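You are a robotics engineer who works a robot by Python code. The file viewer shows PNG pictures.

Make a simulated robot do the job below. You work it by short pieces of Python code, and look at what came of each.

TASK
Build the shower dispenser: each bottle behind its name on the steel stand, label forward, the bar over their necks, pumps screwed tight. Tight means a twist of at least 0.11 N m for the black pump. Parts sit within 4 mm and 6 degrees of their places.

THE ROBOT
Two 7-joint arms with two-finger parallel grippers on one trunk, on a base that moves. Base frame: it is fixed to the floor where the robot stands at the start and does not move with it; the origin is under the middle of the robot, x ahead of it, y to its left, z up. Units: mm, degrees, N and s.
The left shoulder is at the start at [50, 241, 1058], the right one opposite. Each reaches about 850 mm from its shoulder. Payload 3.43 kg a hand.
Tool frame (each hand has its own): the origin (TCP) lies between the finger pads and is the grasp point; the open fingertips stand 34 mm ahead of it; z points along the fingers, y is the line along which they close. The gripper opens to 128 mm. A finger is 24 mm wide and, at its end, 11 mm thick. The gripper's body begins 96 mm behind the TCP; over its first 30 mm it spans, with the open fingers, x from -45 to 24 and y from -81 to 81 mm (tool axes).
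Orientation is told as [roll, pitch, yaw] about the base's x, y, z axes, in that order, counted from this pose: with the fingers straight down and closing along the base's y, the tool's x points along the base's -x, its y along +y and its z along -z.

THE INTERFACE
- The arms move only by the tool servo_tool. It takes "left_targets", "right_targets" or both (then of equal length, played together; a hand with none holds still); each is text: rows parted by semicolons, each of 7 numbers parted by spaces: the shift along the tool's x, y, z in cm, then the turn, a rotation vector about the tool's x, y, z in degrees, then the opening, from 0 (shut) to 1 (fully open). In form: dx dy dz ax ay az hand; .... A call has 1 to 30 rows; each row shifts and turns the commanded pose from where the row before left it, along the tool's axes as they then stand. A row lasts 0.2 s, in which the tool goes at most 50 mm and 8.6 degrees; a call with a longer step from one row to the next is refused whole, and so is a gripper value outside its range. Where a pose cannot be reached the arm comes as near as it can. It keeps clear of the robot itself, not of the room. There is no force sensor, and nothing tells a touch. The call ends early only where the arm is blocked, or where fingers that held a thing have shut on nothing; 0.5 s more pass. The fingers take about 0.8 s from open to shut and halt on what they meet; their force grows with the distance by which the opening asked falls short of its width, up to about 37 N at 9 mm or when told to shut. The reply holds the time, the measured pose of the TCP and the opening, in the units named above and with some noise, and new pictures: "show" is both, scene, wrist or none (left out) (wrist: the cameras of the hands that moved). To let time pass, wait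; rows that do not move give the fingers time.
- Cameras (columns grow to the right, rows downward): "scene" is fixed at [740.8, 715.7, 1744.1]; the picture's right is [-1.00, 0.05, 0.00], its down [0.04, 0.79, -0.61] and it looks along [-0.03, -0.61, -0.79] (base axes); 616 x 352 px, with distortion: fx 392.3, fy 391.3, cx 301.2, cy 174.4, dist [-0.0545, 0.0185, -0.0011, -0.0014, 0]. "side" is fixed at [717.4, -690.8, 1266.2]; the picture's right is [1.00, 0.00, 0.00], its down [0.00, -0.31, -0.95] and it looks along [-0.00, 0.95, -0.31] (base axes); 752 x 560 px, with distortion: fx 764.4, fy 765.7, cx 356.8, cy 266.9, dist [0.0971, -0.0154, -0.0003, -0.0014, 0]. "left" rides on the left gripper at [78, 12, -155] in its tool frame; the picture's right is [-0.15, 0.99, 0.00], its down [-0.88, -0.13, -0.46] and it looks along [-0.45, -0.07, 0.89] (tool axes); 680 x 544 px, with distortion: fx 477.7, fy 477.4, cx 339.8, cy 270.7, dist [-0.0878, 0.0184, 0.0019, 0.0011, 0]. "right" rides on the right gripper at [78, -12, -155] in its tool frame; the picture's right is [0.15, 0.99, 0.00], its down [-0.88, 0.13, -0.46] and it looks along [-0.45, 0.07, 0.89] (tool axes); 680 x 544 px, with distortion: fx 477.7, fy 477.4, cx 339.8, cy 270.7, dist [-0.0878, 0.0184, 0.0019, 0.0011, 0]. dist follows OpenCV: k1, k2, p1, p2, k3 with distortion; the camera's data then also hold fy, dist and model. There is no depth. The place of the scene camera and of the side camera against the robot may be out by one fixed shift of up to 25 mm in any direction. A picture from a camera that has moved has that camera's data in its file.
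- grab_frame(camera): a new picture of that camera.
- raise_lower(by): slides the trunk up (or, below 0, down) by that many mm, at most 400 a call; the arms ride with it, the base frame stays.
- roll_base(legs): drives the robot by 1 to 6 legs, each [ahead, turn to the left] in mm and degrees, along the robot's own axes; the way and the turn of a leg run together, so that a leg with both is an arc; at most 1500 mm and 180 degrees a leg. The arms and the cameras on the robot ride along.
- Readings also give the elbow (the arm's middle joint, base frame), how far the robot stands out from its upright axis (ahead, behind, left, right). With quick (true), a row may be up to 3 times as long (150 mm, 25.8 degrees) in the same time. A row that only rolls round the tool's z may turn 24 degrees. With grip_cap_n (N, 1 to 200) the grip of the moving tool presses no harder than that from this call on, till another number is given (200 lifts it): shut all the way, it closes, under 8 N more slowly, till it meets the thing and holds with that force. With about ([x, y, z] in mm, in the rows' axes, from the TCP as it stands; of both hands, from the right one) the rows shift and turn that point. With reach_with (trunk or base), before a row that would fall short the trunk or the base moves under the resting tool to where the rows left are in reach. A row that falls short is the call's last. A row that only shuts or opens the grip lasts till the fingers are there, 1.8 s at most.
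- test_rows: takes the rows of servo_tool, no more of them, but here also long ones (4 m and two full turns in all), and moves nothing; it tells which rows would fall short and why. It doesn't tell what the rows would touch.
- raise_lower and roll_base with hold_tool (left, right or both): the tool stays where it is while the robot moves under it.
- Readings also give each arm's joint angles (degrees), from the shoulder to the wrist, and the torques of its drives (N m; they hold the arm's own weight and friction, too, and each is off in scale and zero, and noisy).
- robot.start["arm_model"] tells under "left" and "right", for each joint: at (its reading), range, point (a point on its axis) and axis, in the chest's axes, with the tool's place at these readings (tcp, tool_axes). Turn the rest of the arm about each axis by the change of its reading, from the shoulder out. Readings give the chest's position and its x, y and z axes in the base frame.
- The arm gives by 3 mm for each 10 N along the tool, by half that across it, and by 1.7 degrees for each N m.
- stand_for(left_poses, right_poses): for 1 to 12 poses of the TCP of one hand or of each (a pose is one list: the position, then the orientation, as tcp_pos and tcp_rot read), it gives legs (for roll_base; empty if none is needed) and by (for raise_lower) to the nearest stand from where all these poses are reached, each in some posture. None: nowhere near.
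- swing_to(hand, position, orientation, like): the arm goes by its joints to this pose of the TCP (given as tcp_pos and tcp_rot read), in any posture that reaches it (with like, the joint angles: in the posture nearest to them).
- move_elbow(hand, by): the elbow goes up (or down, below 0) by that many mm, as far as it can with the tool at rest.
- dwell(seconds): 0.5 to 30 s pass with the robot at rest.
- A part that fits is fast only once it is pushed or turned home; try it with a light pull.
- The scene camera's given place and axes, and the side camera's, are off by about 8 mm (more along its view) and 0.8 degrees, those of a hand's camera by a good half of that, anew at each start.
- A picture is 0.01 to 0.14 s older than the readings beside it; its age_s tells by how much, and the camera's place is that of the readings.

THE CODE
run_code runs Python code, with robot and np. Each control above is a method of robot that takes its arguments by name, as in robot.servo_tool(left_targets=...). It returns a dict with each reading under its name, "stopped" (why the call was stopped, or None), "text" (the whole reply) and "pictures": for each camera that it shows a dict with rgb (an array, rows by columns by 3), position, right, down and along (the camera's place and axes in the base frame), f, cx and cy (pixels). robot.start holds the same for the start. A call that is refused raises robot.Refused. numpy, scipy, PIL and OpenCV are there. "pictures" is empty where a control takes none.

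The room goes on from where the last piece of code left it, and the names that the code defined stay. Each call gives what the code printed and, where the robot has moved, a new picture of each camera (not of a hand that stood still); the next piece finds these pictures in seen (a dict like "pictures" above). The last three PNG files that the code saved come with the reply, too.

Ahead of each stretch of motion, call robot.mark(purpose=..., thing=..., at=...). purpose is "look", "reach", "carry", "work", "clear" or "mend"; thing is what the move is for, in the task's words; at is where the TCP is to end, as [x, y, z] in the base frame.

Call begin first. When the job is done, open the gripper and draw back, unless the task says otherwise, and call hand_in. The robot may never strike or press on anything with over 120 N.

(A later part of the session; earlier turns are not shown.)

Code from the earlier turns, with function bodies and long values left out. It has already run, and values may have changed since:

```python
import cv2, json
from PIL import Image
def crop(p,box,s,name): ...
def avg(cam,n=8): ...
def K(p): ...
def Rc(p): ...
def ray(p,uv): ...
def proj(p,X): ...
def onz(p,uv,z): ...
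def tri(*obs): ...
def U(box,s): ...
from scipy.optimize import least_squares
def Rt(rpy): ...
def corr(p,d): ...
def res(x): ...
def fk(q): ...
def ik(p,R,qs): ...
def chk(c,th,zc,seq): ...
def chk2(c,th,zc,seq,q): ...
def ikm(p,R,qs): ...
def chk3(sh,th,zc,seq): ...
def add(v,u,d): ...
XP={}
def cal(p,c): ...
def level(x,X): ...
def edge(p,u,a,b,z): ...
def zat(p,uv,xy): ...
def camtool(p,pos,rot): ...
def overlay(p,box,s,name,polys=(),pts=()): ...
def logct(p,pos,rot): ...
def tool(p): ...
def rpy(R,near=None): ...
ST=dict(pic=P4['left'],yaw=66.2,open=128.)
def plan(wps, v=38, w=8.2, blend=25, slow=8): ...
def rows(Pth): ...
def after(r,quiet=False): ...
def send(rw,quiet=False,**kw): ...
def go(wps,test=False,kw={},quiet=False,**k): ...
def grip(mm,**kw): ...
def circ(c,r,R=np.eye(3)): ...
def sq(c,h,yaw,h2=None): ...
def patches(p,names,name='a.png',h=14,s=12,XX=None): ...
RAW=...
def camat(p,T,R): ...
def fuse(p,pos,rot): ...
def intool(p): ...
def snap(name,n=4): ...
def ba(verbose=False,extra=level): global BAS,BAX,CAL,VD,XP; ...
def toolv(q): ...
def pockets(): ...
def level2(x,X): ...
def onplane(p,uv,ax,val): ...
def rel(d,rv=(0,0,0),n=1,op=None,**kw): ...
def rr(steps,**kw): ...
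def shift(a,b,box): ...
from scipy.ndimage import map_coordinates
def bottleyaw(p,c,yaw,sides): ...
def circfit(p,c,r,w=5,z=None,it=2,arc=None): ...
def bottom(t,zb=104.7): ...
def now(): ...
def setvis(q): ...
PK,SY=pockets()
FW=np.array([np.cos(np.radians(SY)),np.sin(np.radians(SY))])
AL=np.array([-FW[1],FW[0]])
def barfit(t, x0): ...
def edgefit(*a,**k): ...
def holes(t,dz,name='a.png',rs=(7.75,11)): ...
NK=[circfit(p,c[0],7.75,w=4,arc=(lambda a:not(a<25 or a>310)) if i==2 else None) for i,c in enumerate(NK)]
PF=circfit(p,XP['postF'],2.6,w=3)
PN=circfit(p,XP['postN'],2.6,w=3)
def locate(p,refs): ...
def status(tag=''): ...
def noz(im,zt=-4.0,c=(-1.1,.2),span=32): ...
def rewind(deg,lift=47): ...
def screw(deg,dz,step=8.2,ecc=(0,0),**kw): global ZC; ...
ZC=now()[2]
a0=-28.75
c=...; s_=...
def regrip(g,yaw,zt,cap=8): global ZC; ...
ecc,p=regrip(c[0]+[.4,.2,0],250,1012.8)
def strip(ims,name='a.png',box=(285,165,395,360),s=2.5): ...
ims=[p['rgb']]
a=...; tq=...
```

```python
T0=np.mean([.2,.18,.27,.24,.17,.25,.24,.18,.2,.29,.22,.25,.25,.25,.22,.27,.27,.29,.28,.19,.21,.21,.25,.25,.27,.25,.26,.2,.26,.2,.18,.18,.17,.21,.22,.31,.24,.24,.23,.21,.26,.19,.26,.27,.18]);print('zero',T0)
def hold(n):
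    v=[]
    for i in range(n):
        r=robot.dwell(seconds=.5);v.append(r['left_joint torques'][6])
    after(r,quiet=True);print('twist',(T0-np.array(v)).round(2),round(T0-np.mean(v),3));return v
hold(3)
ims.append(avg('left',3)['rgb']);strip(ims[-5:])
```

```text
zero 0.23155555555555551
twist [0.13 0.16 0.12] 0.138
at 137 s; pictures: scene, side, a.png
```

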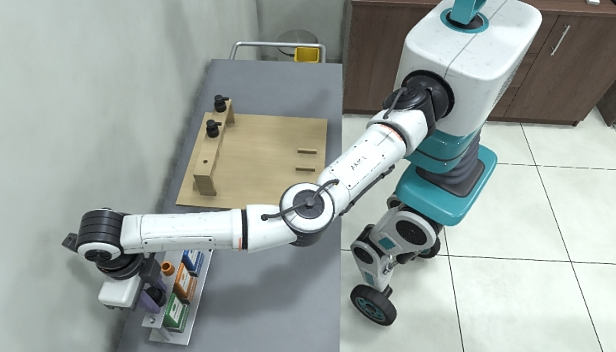

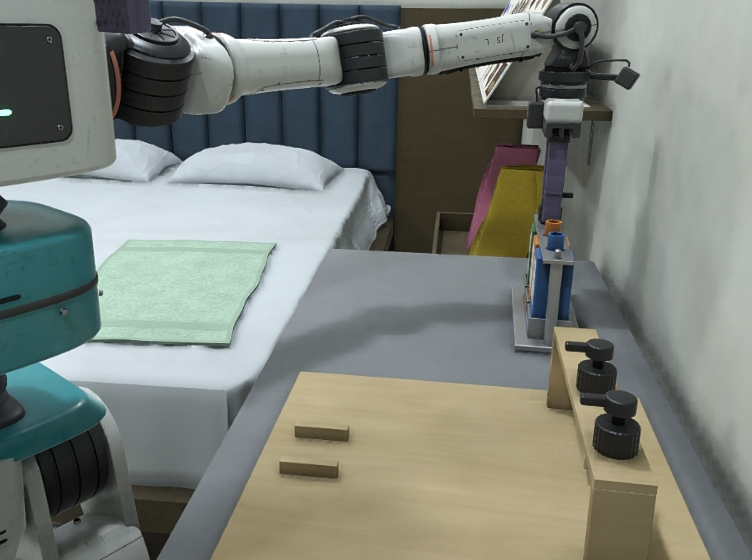

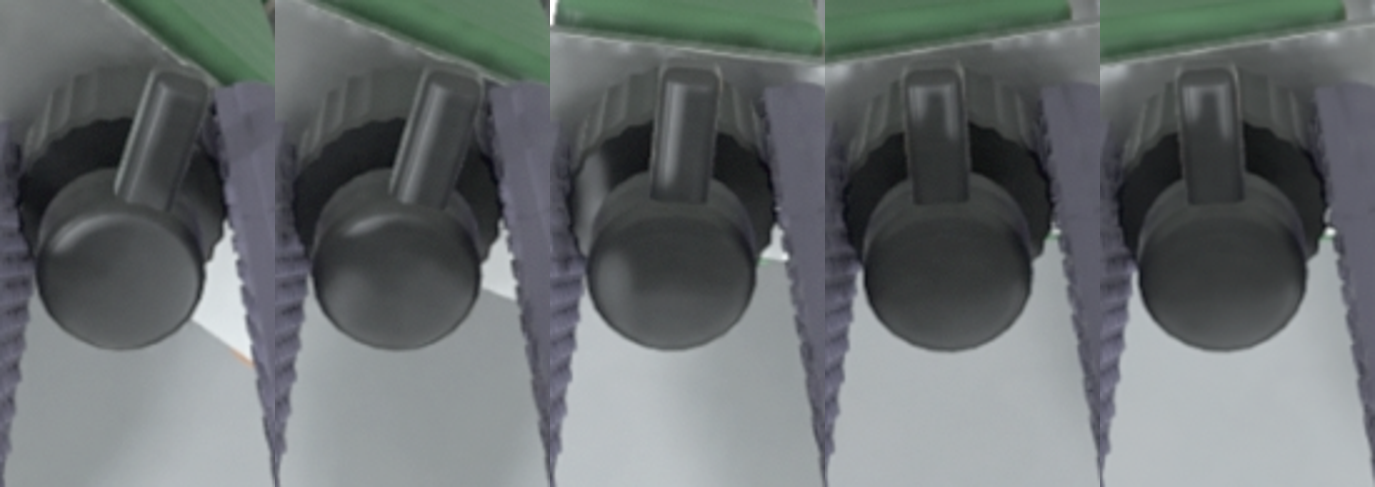

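```python
rr([[0,0,0]],quiet=True,grip_cap_n=15)
ims=ims[-1:]
for i in range(2):
    n,a,tq=screw(7,0.03,step=3.5,ecc=ecc);ims.append(avg('left',3)['rgb']);print('twist',round(T0-tq,2))
    if T0-tq>.3: break
hold(2)
def polar(im,c,zt):
    t=intool(ST['pic']);A=np.radians(np.arange(-50,50,.125));Rr=np.arange(13,33,.125)
    X=np.stack([c[0]+Rr[:,None]*np.cos(A),c[1]+Rr[:,None]*np.sin(A),np.full((len(Rr),len(A)),zt)],-1)
    uv=proj(t,X.reshape(-1,3)).reshape(len(Rr),len(A),2).astype(np.float32)
    o=cv2.remap((255*(im/255.)**.6).astype(np.uint8),uv[...,0],uv[...,1],cv2.INTER_CUBIC);o[:8,::80]=[255,0,0];return o
Image.fromarray(np.vstack([polar(i,ecc,-4) for i in ims])).save('b.png');strip(ims)
```

```text
1011.2 t 138.8 [1014.54  405.93 1011.49   -0.12   -0.07  163.54] w 32.7 tau [3.36, 9.34, 4.16, 0.24, 0.19, 0.05, -0.04] q7 -20.9 spout (-24.75, -1.1)
twist 0.27
1011.2 t 139.5 [1015.66  404.99 1011.65   -0.23   -0.2   156.12] w 32.0 tau [3.66, 8.93, 3.78, 0.63, 0.45, -0.07, 0.07] q7 -28.2 spout (34.25, -0.9)
twist 0.16
twist [0.15 0.14] 0.147
at 141 s; pictures: scene, left, side, b.png, a.png
```

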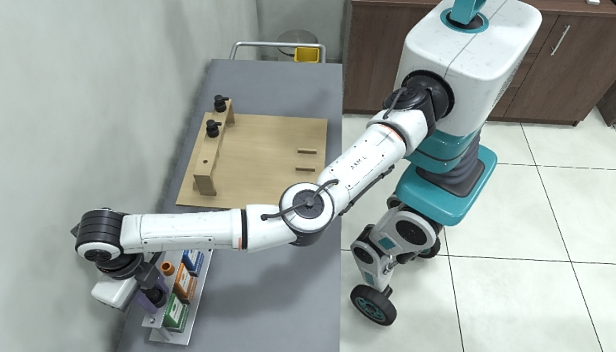

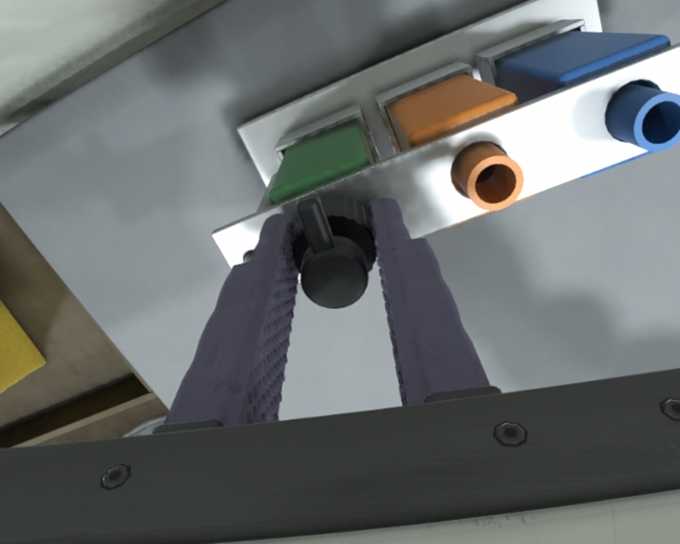

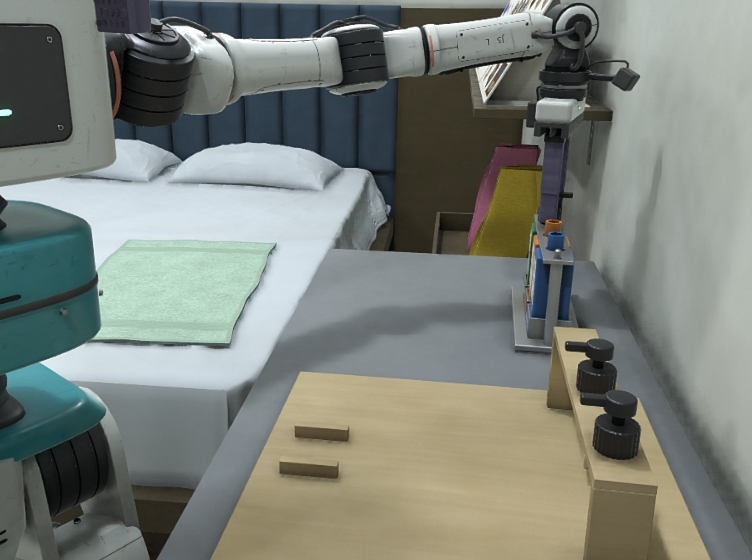

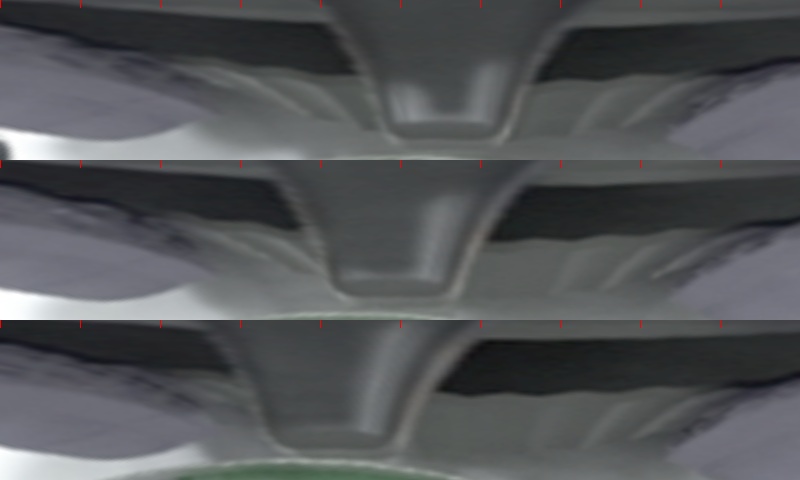

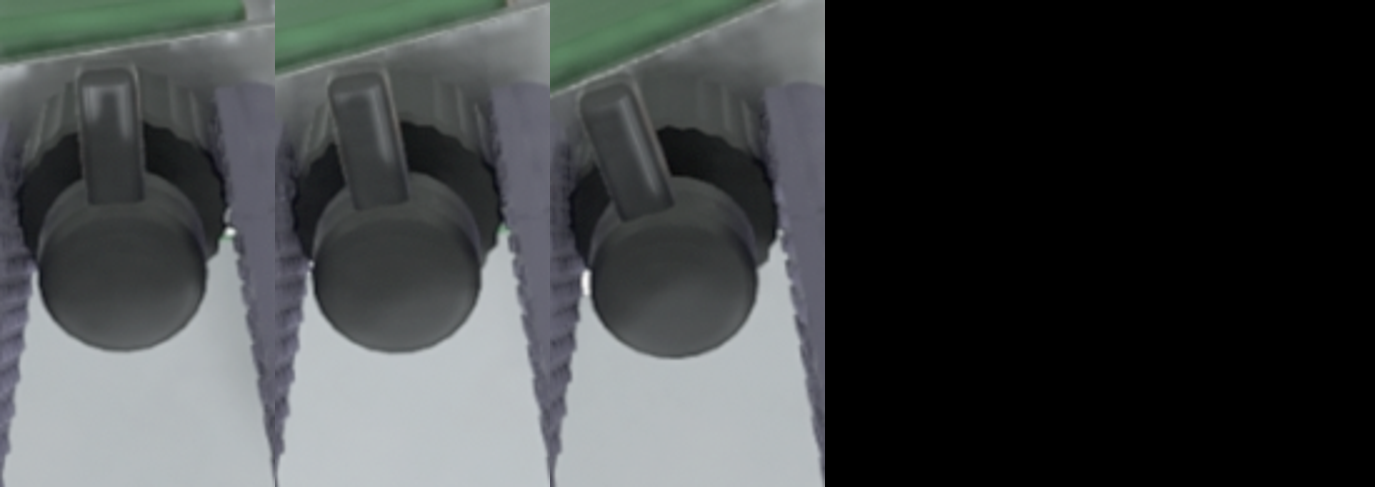

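```python
n=now()
robot.mark(purpose="clear",thing="black pump on the SHAMPOO bottle",at=[n[0],n[1],1065])
rr([[0,0,-.3,0,0,0,40],[0,0,-1,0,0,0,48]],quiet=True)
pp=XP['p2']+[.4,.4,0];n=now()
robot.mark(purpose="reach",thing="black pump for the CONDITIONER bottle",at=[pp[0],pp[1],981])
wp=[[n[0],n[1],1075,0,0,n[5],50],[pp[0]+2,pp[1]+15,1055,0,0,198,52],[pp[0],pp[1],1028,0,0,200,52]]
go(wp,test=True,blend=18);go(wp,blend=18)
p=snap('L42');c=circfit(p,pp-[0,0,1],11.8,w=5);print(c)
overlay(p,(260,140,410,300),7,'a.png',[circ(c[0],c[1]),circ([*c[0][:2],941.5],16.5)])
s_=avg('side',4);crop(s_,(505,160,595,275),9,'b.png')
```

```text
17 every row is in reach
t 146.1 pose [ 945.75  -71.85 1026.78   -0.22    0.02  200.13] read [945.1, -70.7, 1026.3] [-0.2, 0.0, -159.9] w 51.1 
 q [84.6, 52.5, -69.9, 77.4, -96.9, 104.8, 85.6] tau [12.57, 2.42, 5.52, 0.11, 0.17, 0.02, 0.22] chest [300.1, -0.0, 1201.1] None
(array([943.32, -73.09, 986.12]), np.float64(11.05), 0.15)
at 146 s; pictures: scene, left, side, a.png, b.png
```

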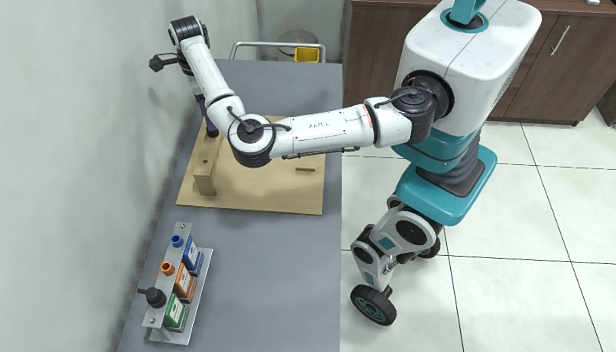

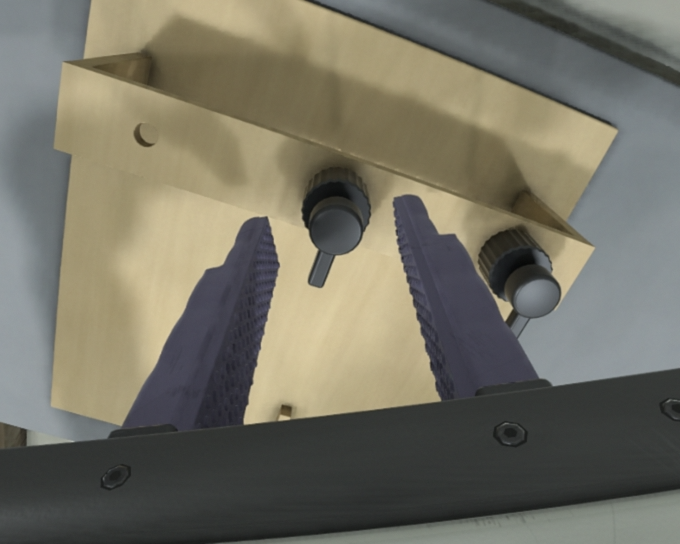

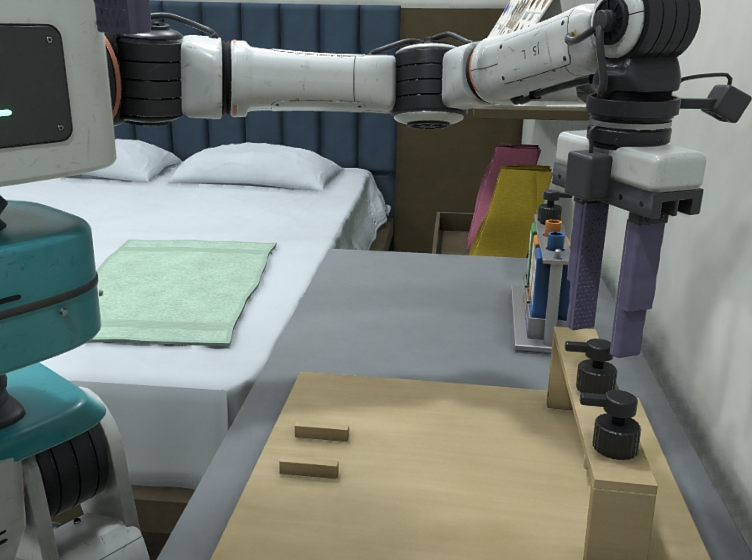

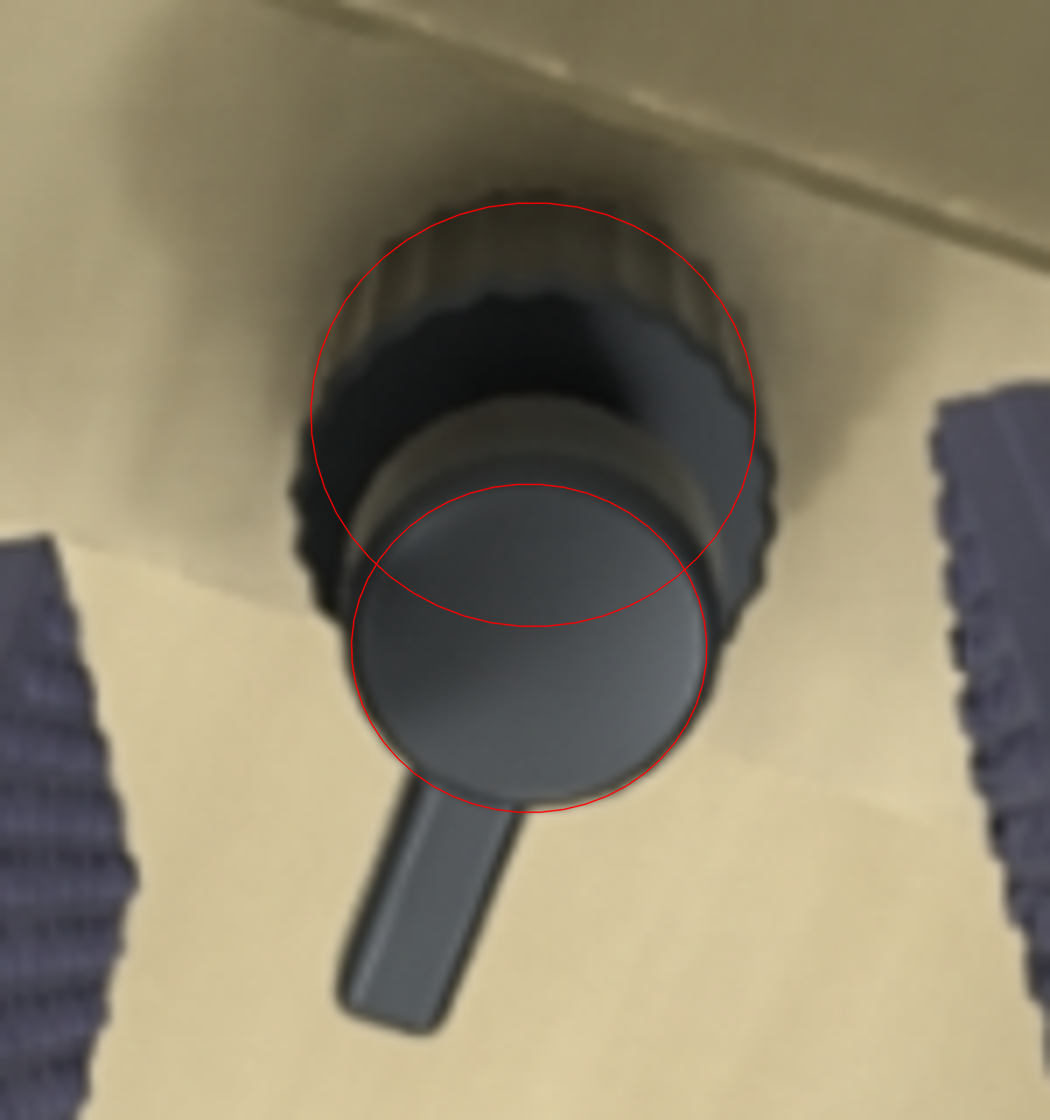

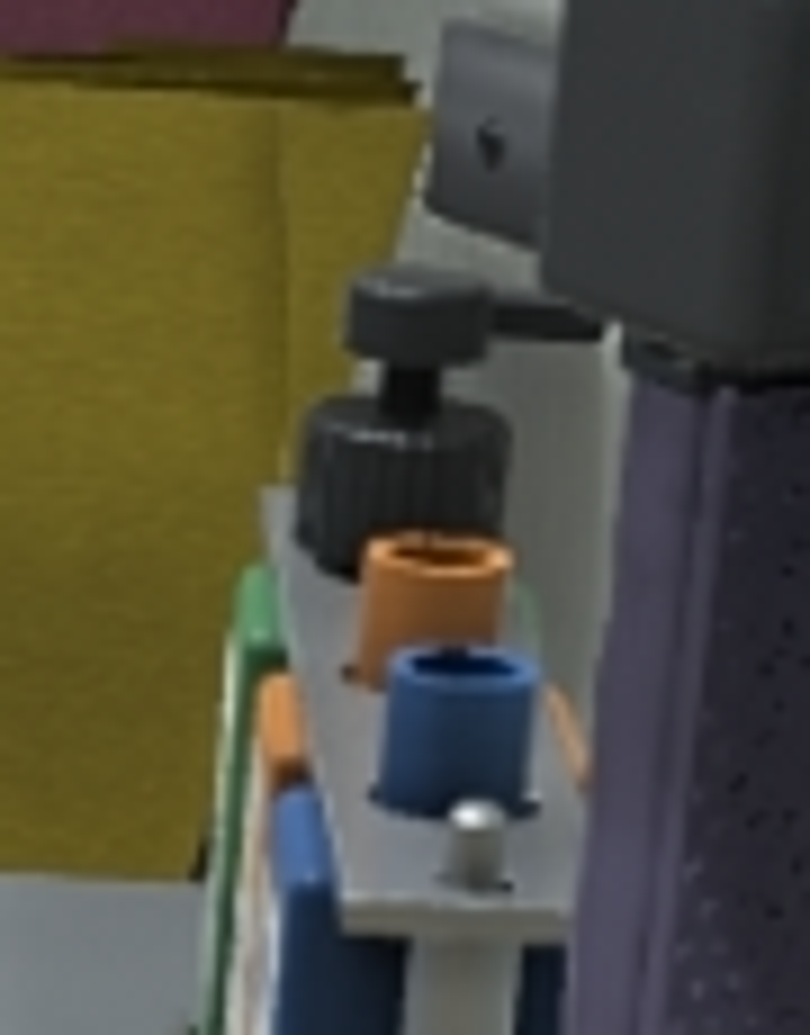

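```python
def headfit(t,zh,c=(0,0)):
    c=np.array([c[0],c[1],zh],float);G=cv2.cvtColor(t['rgb'],cv2.COLOR_RGB2GRAY).astype(float)
    for w in(9,4,2.5):
        a=np.radians(np.arange(112,249,4.));uv=proj(t,c+11.85*np.c_[np.cos(a),np.sin(a),0*a]);c0=proj(t,c)[0];ts=np.arange(-w,w+.01,.1);X=[]
        for q in uv:
            nn=(q-c0)/np.linalg.norm(q-c0);P=q+ts[:,None]*nn;v=map_coordinates(G,[P[:,1],P[:,0]],order=1);g=v[10:]-v[:-10];j=g.argmax()
            if g[j]>22: X.append(onz(t,q+nn*ts[5:-5][j],zh)[:2])
        X=np.array(X);s=least_squares(lambda x:np.linalg.norm(X-x,axis=1)-11.85,c[:2],loss='cauchy',f_scale=.3);c[:2]=s.x
    return c.round(2),len(X),round(float(np.median(abs(s.fun))),2)
def headpos(ztop):
    p=avg('left',3);n=now();h=headfit(intool(p),n[2]-ztop);return n[:3]+Rt(n[3:6])@h[0],h,p
def regrip(g,yaw,zt,cap=8):
    global ZC
    go([[g[0],g[1],zt+30,0,0,yaw,46],[g[0],g[1],zt,0,0,yaw,43]],v=25,slow=4,blend=5,quiet=True)
    _,h,p=headpos(g[2]);print(now().round(2),'head in tool',h)
    assert abs(h[0][:2]).max()<3.5
    d=np.clip(h[0][:2]*.5,-1.5,1.5)
    rr([[d[0],d[1],0,0,0,0,38],[0,0,0,0,0,0,0]],grip_cap_n=cap)
    _,h,p=headpos(g[2]);print('head in tool',h);ZC=now()[2]
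    return tuple(np.clip(h[0][:2],-1.5,1.5)*[1,.5]),p
g,h,_=headpos(986.2);print(g,h)
ecc,p=regrip(g,200,981.3,cap=12);zg=now()[2];print('spout',noz(p['rgb'],zt=zg-985.5,c=ecc,span=45))
n=now();k=NK[1][0];e=k-Rt([0,0,203])@[ecc[0],ecc[1],0]
robot.mark(purpose="carry",thing="black pump for the CONDITIONER bottle",at=[k[0],k[1],1018])
wp=[[n[0],n[1],1100,0,0,n[5],0],[955,120,1124,0,0,201,0],[e[0]-10,e[1]-25,1125,0,0,203,0],[e[0],e[1],1119,0,0,203,0]]
go(wp,test=True,blend=20);go(wp,blend=20)
p=snap('L43');t=intool(p);T,R=toolv(p)
X=R.T@(k-T);cn=circfit(t,X,7.75,w=5,arc=lambda a:not 140<a<220);print('neck in tool',X,cn)
overlay(t,(270,130,400,270),8,'a.png',[circ(cn[0],7.75),circ([ecc[0],ecc[1],120],3)])
```

```text
[944.39861028 -73.06473913 986.19224292] (array([-1.7 ,  0.83, 40.58]), 26, 0.09)
[942.23 -74.74 980.99   0.21  -0.1  200.05] head in tool (array([ 0.97, -1.2 , -5.2 ]), 25, 0.09)
t 148.7 pose [943.58 -74.01 981.61   0.31  -0.08 200.1 ] read [942.9, -73.7, 981.3] [0.3, 0.0, -159.9] w 32.1 
 q [79.5, 53.5, -70.8, 79.0, -98.1, 99.1, 86.0] tau [12.42, 2.5, 5.44, -0.2, 0.12, 0.0, 0.25] chest [300.0, 0.2, 1201.0] None
head in tool (array([ 0.2 ,  0.44, -4.58]), 26, 0.08)
spout (28.25, 12.4)
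17 every row is in reach
t 152.6 pose [1003.4   341.6  1121.56   -0.24   -0.03  202.77] read [1003.7, 342.8, 1121.3] [-0.2, 0.0, -157.2] w 32.1 
 q [154.0, 83.8, -128.1, 52.8, -102.0, 113.9, 29.0] tau [4.69, -14.59, 3.91, 0.96, 0.09, 0.13, 0.28] chest [299.9, 0.2, 1201.3] None
neck in tool [ -0.86408264   1.74031177 131.85000081] (array([ -0.8 ,   2.44, 131.85]), np.float64(7.71), 0.04)
at 153 s; pictures: scene, left, side, a.png
```

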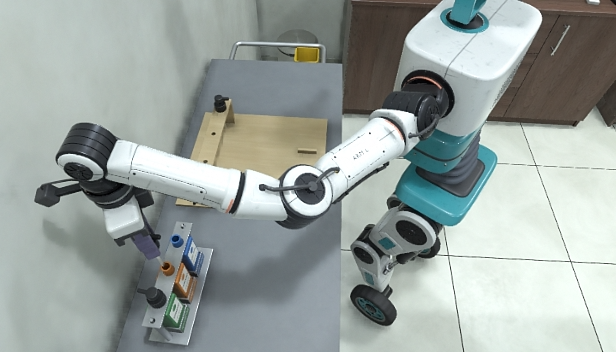

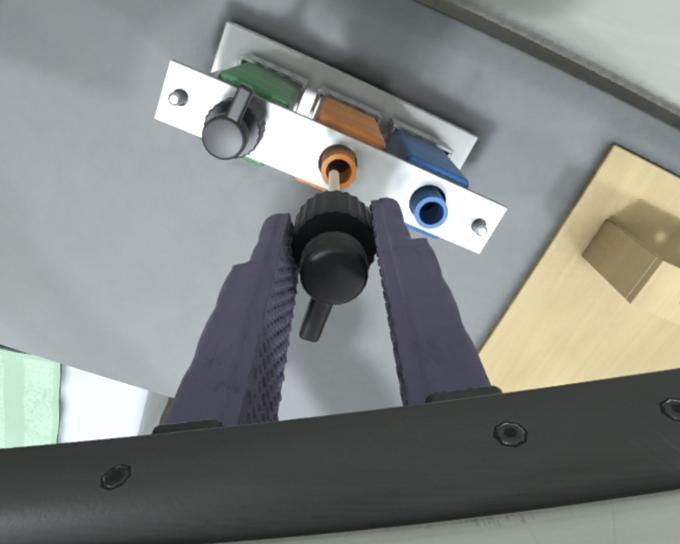

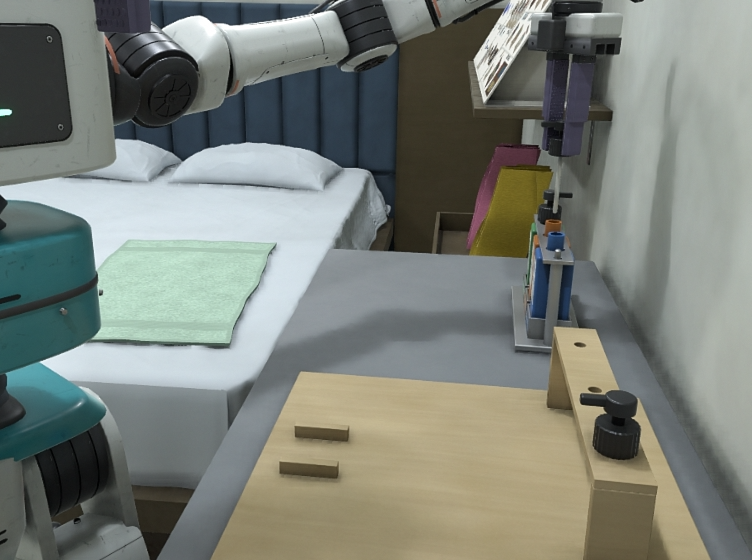

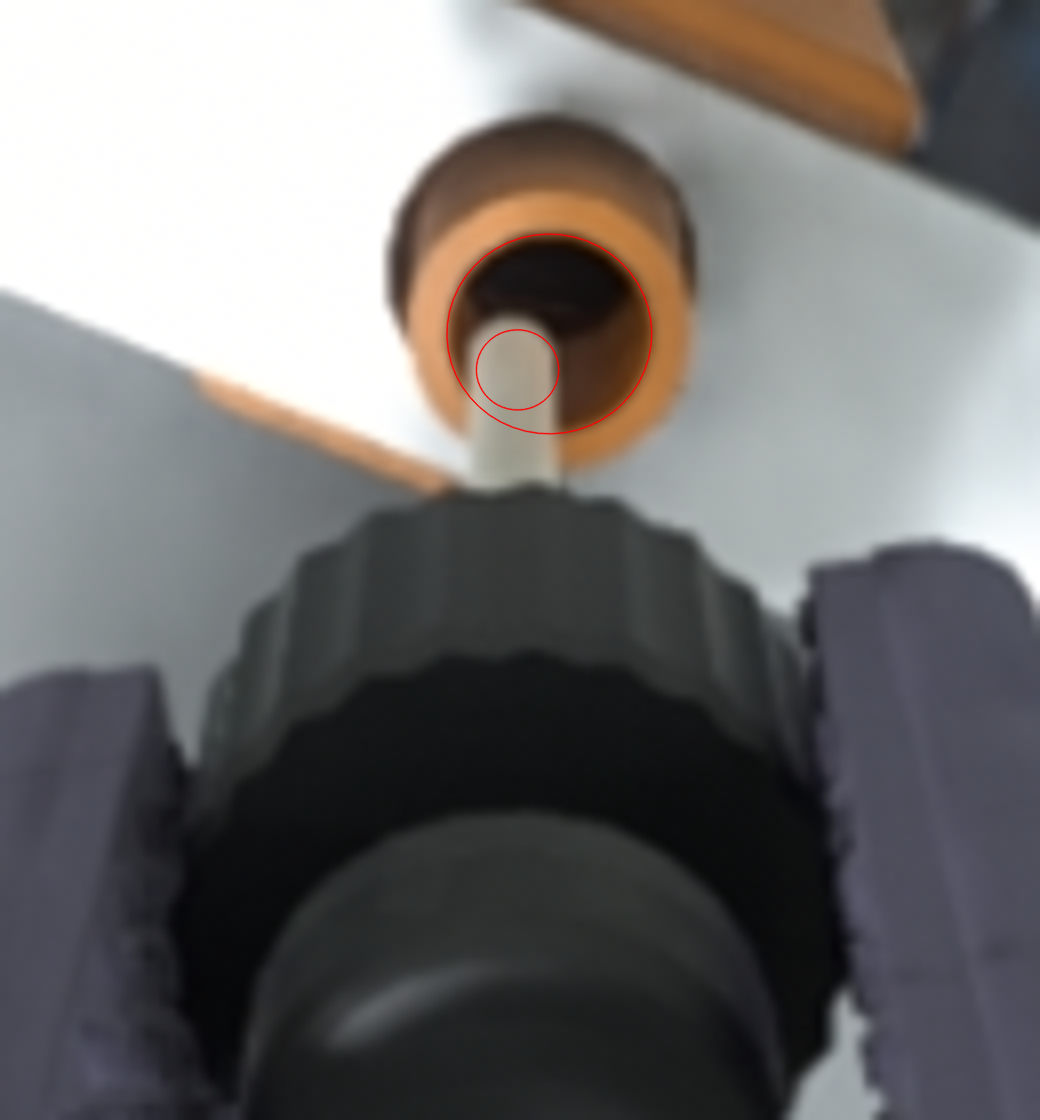

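```python
k=T+R@cn[0];NB=circfit(p,NK[0][0],7.75,w=4);PN=circfit(p,PN[0],2.6,w=3);print(k,NB,PN)
ecc=(.35,.2);e=k-Rt([0,0,203])@[ecc[0],ecc[1],0]
go([[e[0],e[1],1110,0,0,203,0],[e[0],e[1],1035.5,0,0,203,0]],v=22,slow=5,blend=4)
p=snap('L44');t=intool(p);T,R=toolv(p)
d=locate(p,[(NB[0],7.75),(PN[0],2.6)]);X=R.T@(k+d-T);print('neck in tool',X)
d=X[:2]-ecc
if abs(d).max()<2.5:
    dz=T[2]-1016.6
    rr([[d[0]*.8,d[1]*.8,1.5],[0,0,2.5],[0,0,(dz-7.5)/3],[0,0,(dz-7.5)/3],[0,0,(dz-7.5)/3],[0,0,2],[0,0,1.5]]);ZC=1016.6
    print(headfit(intool(avg('left',3)),zg-986.2))
s_=avg('side',4);crop(s_,(505,160,595,275),9,'b.png')
```

```text
[1003.31986892  339.52963909  989.69699462] (array([991.66, 276.27, 989.7 ]), np.float64(7.66), 0.03) (array([984.23, 235.62, 978.89]), np.float64(2.7), 0.14)
t 154.2 pose [1002.33  338.13 1033.61    0.24    0.2   203.24] read [1001.7, 338.1, 1034.2] [0.2, 0.1, -156.7] w 32.1 
 q [148.1, 93.4, -128.3, 62.0, -102.1, 105.5, 33.3] tau [4.22, -13.66, 4.81, 0.7, 0.17, 0.01, 0.27] chest [300.1, 0.3, 1201.2] None
  ref [ 0.48 -0.18  0.  ] (np.float64(7.65), 0.04)
  ref [ 0.12 -0.24  0.  ] (np.float64(2.7), 0.12)
neck in tool [ 1.68276373 -0.72295487 43.91694824]
t 155.9 pose [1003.41  337.55 1025.2    -0.34    0.45  203.08] read [1003.3, 338.7, 1024.7] [-0.3, 0.5, -157.0] w 32.6 
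 q [146.4, 93.3, -129.2, 61.8, -101.2, 103.6, 33.4] tau [1.18, -7.84, 1.67, 0.17, 0.65, -0.31, 0.26] chest [298.0, -1.0, 1201.5] None
(array([-0.22,  0.3 , -4.59]), 25, 0.07)
at 156 s; pictures: scene, left, side, b.png
```

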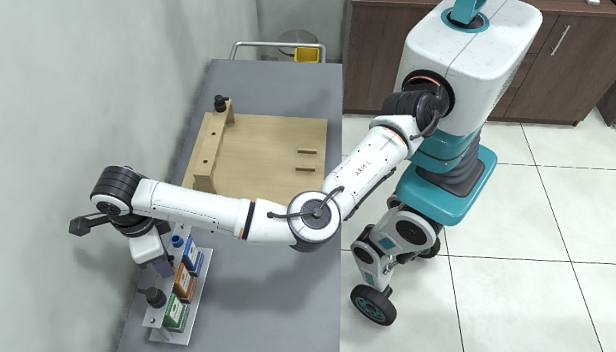

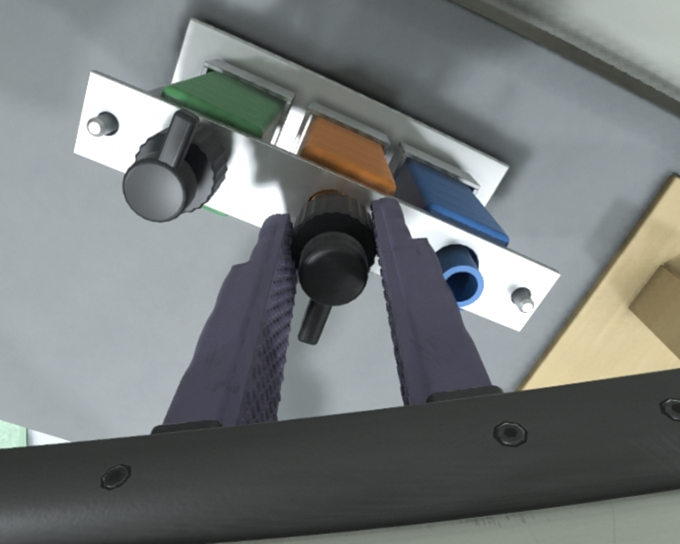

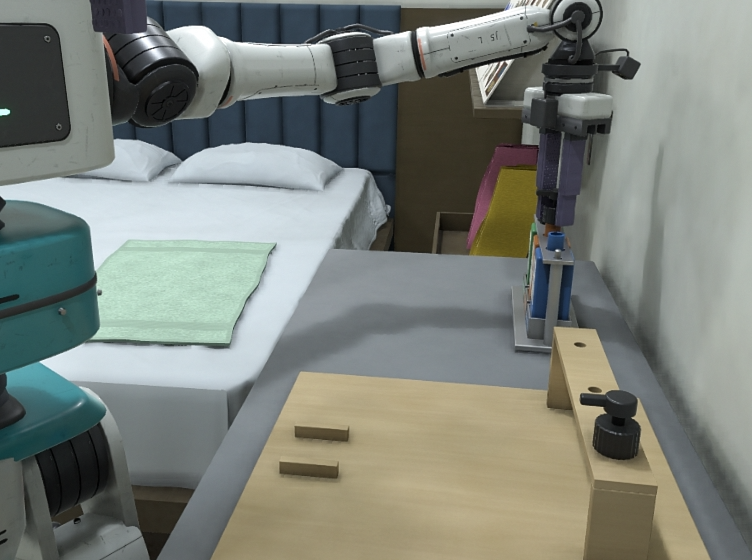

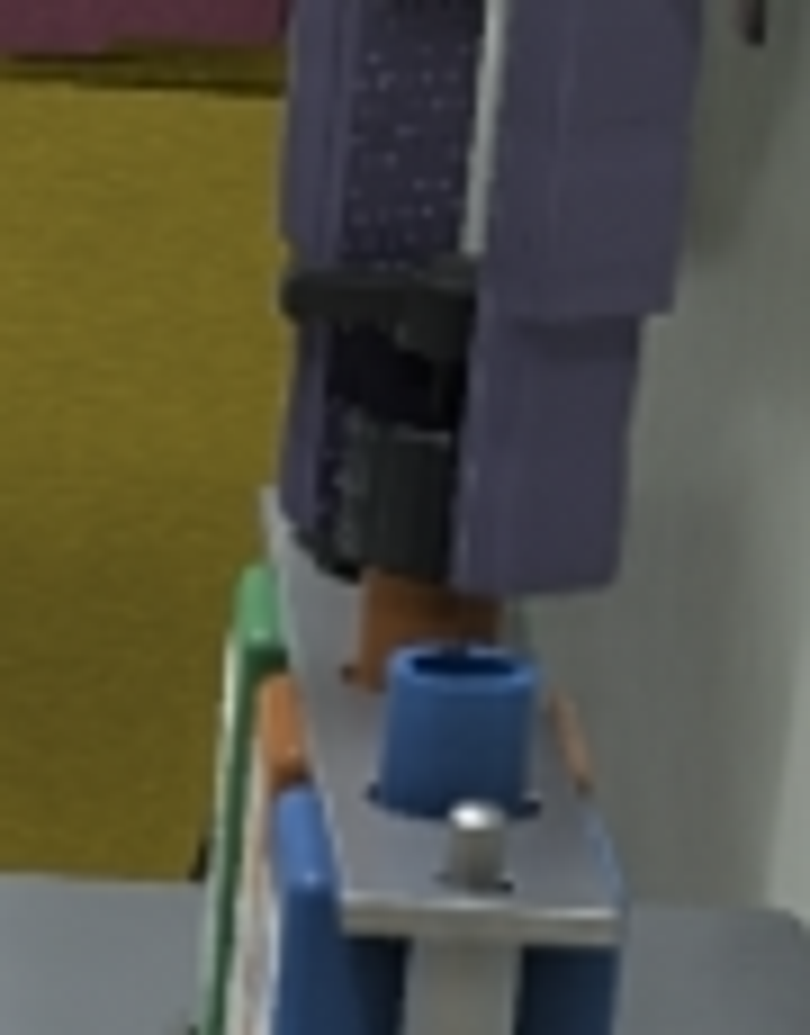

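```python
q43=cal(fuse(*RAW['L43']),'left');PF=circfit(q43,PF[0],2.6,w=3);print(PF)
def homog_locate(p,ref,z=969.3,pts=None):
    # offset of the stand in view p against view ref, from the four corners of the bar
    out=[]
    for c in pts:
        v=[]
        for q in(ref,p):
            uv=proj(q,c)[0]
            if not(8<uv[0]<672 and 8<uv[1]<380): break
            g=cv2.cvtColor(q['rgb'],cv2.COLOR_RGB2GRAY)
            u2=cv2.cornerSubPix(g,np.array([[uv]],np.float32),(6,6),(1,1),(3,50,.01))[0,0];v.append(onz(q,u2.astype(float),z))
        if len(v)==2: out.append(v[1]-v[0])
    return np.array(out).round(2)
BC=[np.r_[PK[1]+AL*117.3*a+FW*19*b,969.3] for a in(-1,1) for b in(-1,1)]
q44=cal(fuse(*RAW['L44']),'left');print(homog_locate(q44,q43,pts=BC))
p=snap('L45');T,R=toolv(p);D=homog_locate(p,q43,pts=BC);print(D);locate(p,[(PF[0],2.6),(PN[0],2.6)])
X=R.T@(k+np.median(D,0)-T);print('neck in tool',X)
t=intool(p);overlay(t,(270,150,400,290),8,'a.png',[circ(X+[0,0,20.4],11),circ([.2,.2,40.3],16.5)])
```

```text
(array([1020.42,  445.24,  978.77]), np.float64(2.75), 0.09)
[[ 0.49  0.08  0.  ]
 [ 0.42  0.18  0.  ]
 [ 0.4  -1.    0.  ]
 [ 0.17 -0.81  0.  ]]
[[ 0.62 -0.02  0.  ]
 [ 0.44 -0.03  0.  ]
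 [ 0.28 -0.7   0.  ]
 [ 0.09 -0.4   0.  ]]
  ref [ 0.13 -0.22  0.  ] (np.float64(2.61), 0.05)
  ref [ 0.19 -0.72  0.  ] (np.float64(2.85), 0.14)
neck in tool [ 0.65726609 -1.30311082 35.51480154]
at 156 s; pictures: a.png
```

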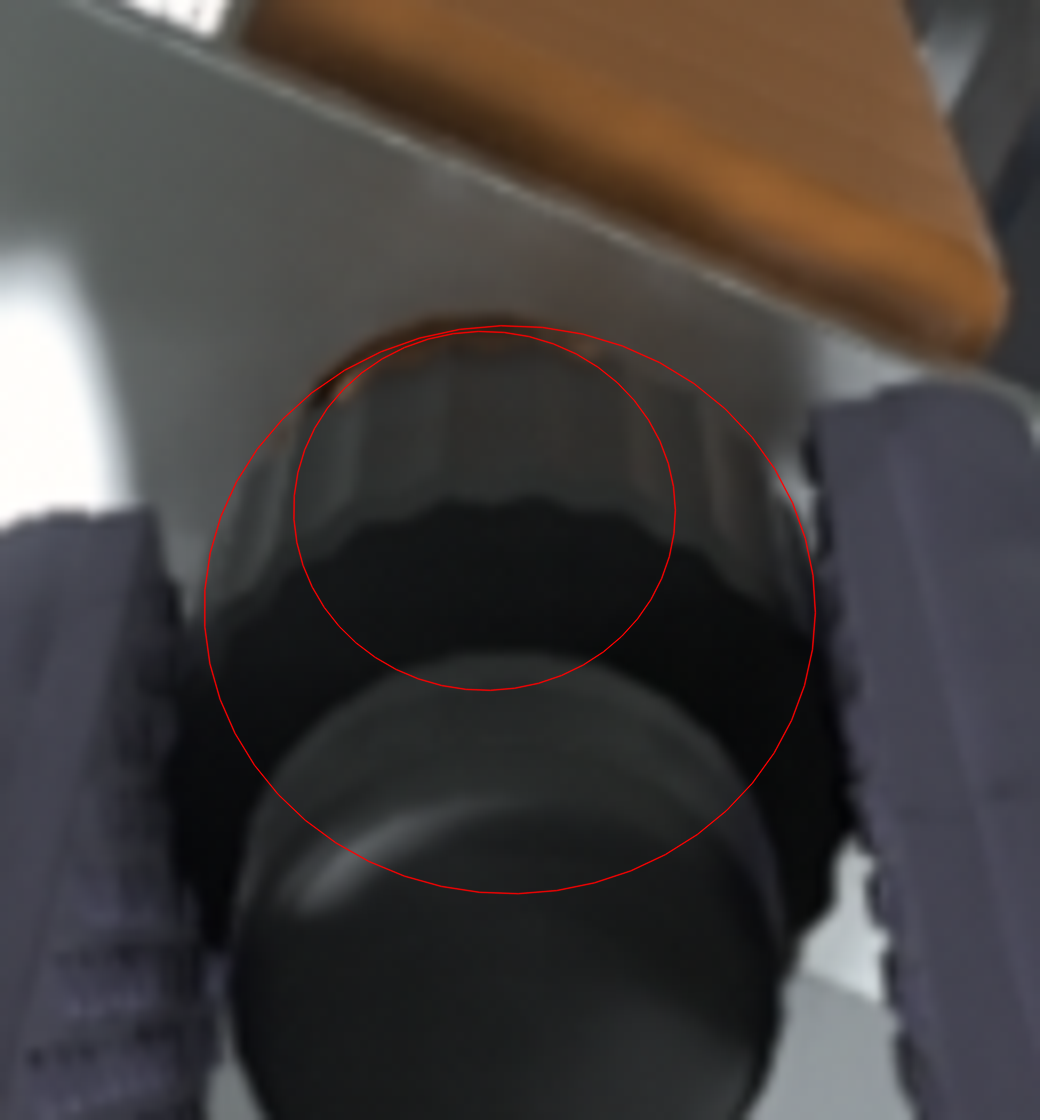

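```python
robot.mark(purpose="mend",thing="black pump on the CONDITIONER bottle",at=[k[0],k[1],1018])
def neckoff(k,qref):
    p=cal(fuse(avg('left',3),ST['r']['left_tcp_pos'],ST['r']['left_tcp_rot']),'left');T,R=toolv(p);D=homog_locate(p,qref,pts=BC)
    return R.T@(k+np.median(D,0)-T),D
rr([[0,0,-4],[0,0,-4],[.1,-.5,-2.5]]);ZC+=10.5
X,D=neckoff(k,q43);print('neck in tool',X,D[:,:2].std(0));print(headfit(intool(avg('left',3)),zg-986.2))
```

```text
t 156.8 pose [1003.33  339.73 1028.97    0.01    0.04  203.22] read [1003.2, 339.8, 1028.6] [0.0, 0.0, -156.8] w 32.4 
 q [146.4, 93.3, -128.1, 61.5, -101.4, 104.5, 33.0] tau [4.0, -14.09, 4.77, 0.2, 0.19, 0.1, 0.23] chest [299.9, 1.0, 1201.7] None
neck in tool [-0.19626783  0.24202362 39.27155581] [0.13219304 0.22520824]
(array([-0.33,  0.44, -4.59]), 25, 0.05)
at 157 s; pictures: scene, left, side
```

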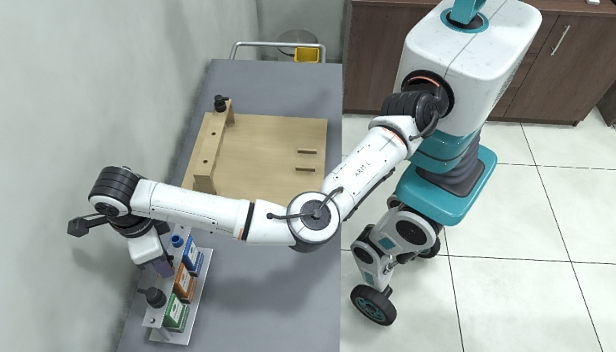

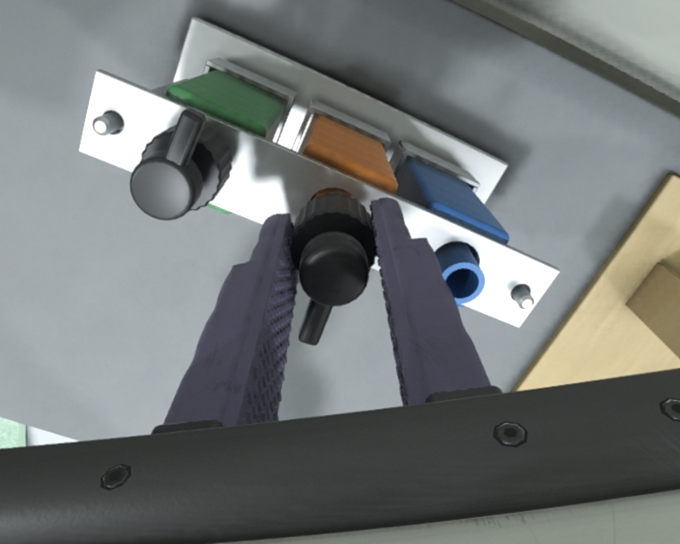

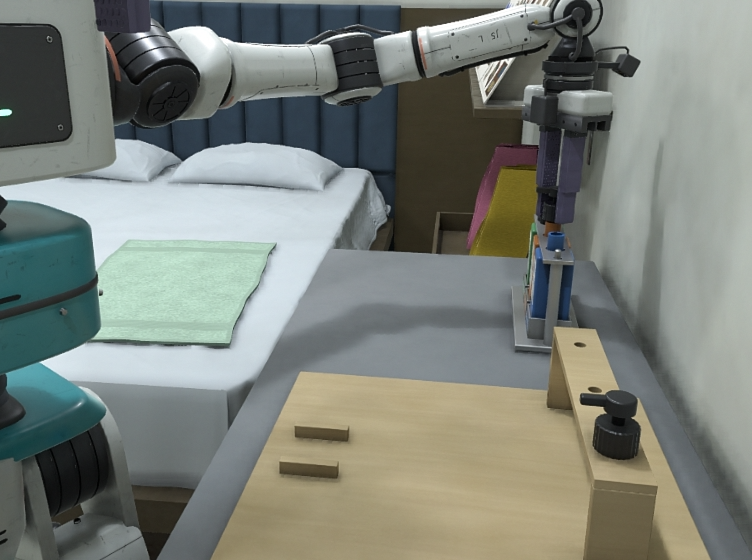

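```python
def seat(k,qref,ecc,zend):
    global ZC
    ZC=now()[2]-.3;X,_=neckoff(k,qref)
    while ZC>zend+.1:
        dz=min(3.1,ZC-zend);d=np.clip((X[:2]-ecc)*.5,-.6,.6)*(np.abs(X[:2]-ecc)>.35)
        rr([[d[0],d[1],dz/2],[0,0,dz/2]],quiet=True);ZC-=dz;X,_=neckoff(k,qref);n=now()
        print(round(ZC,1),n.round(2),X.round(2),ST['r']['left_joint torques'])
        if n[2]-ZC>2.4: break
ecc=(0.,.2);seat(k,q43,np.array(ecc),1016.5)
```

```text
1025.6 [1003.89  339.33 1024.95    0.      0.1   203.24] [ 0.1   0.33 35.25] [4.03, -13.12, 4.9, 0.67, 0.14, 0.04, 0.24]
1022.5 [1003.13  340.52 1022.49   -0.04    0.07  203.19] [ 0.3   0.38 32.79] [4.04, -13.31, 4.82, 0.72, 0.09, 0.02, 0.24]
1019.4 [1004.92  339.86 1018.58   -0.01    0.04  203.22] [-0.81  0.47 28.88] [3.98, -14.18, 4.78, 0.01, 0.17, -0.02, 0.21]
1016.5 [1003.38  340.32 1015.78   -0.02    0.07  203.2 ] [-0.13  0.51 26.08] [4.0, -13.95, 4.66, -0.17, 0.2, 0.02, 0.23]
at 160 s; pictures: scene, left, side
```

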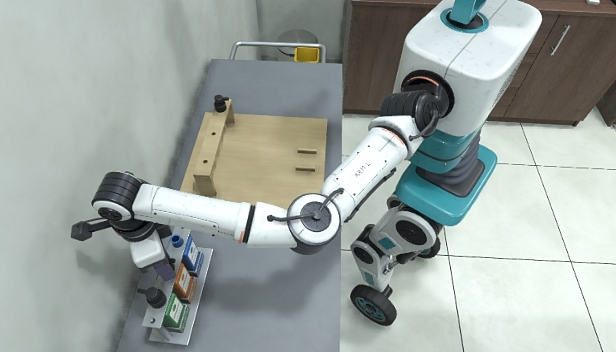

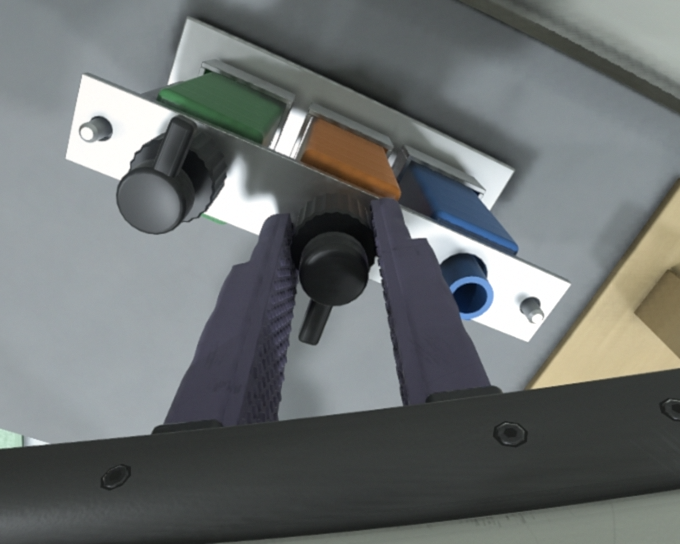

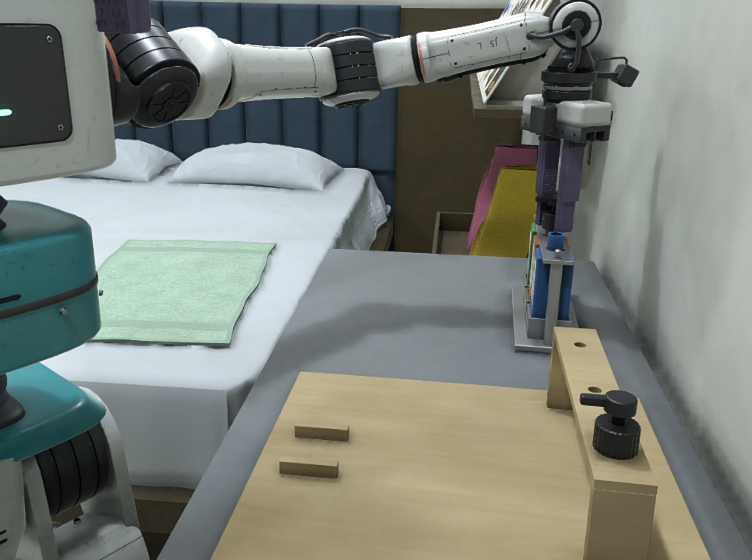

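```python
robot.mark(purpose="work",thing="black pump on the CONDITIONER bottle",at=[k[0],k[1],1011])
rr([[0,0,1.6]]);ZC-=1.6
print(neckoff(k,q43)[0],headfit(intool(avg('left',3)),zg-986.2))
s_=avg('side',4);overlay(cal(s_,'side'),(505,160,595,275),9,'b.png',[circ([k[0],k[1],977.4],16.5)])
```

```text
t 160.3 pose [1003.    339.24 1014.64    0.03    0.31  203.16] read [1002.3, 339.5, 1014.7] [0.0, 0.3, -156.8] w 32.4 
 q [145.1, 94.3, -128.6, 62.5, -101.1, 102.5, 33.5] tau [3.34, -13.2, 4.0, 0.09, 0.46, -0.09, 0.22] chest [299.8, 1.1, 1201.8] None
[ 0.69906449  0.01376099 24.95173081] (array([-0.62,  0.46, -4.59]), 25, 0.06)
at 160 s; pictures: scene, side, b.png
```

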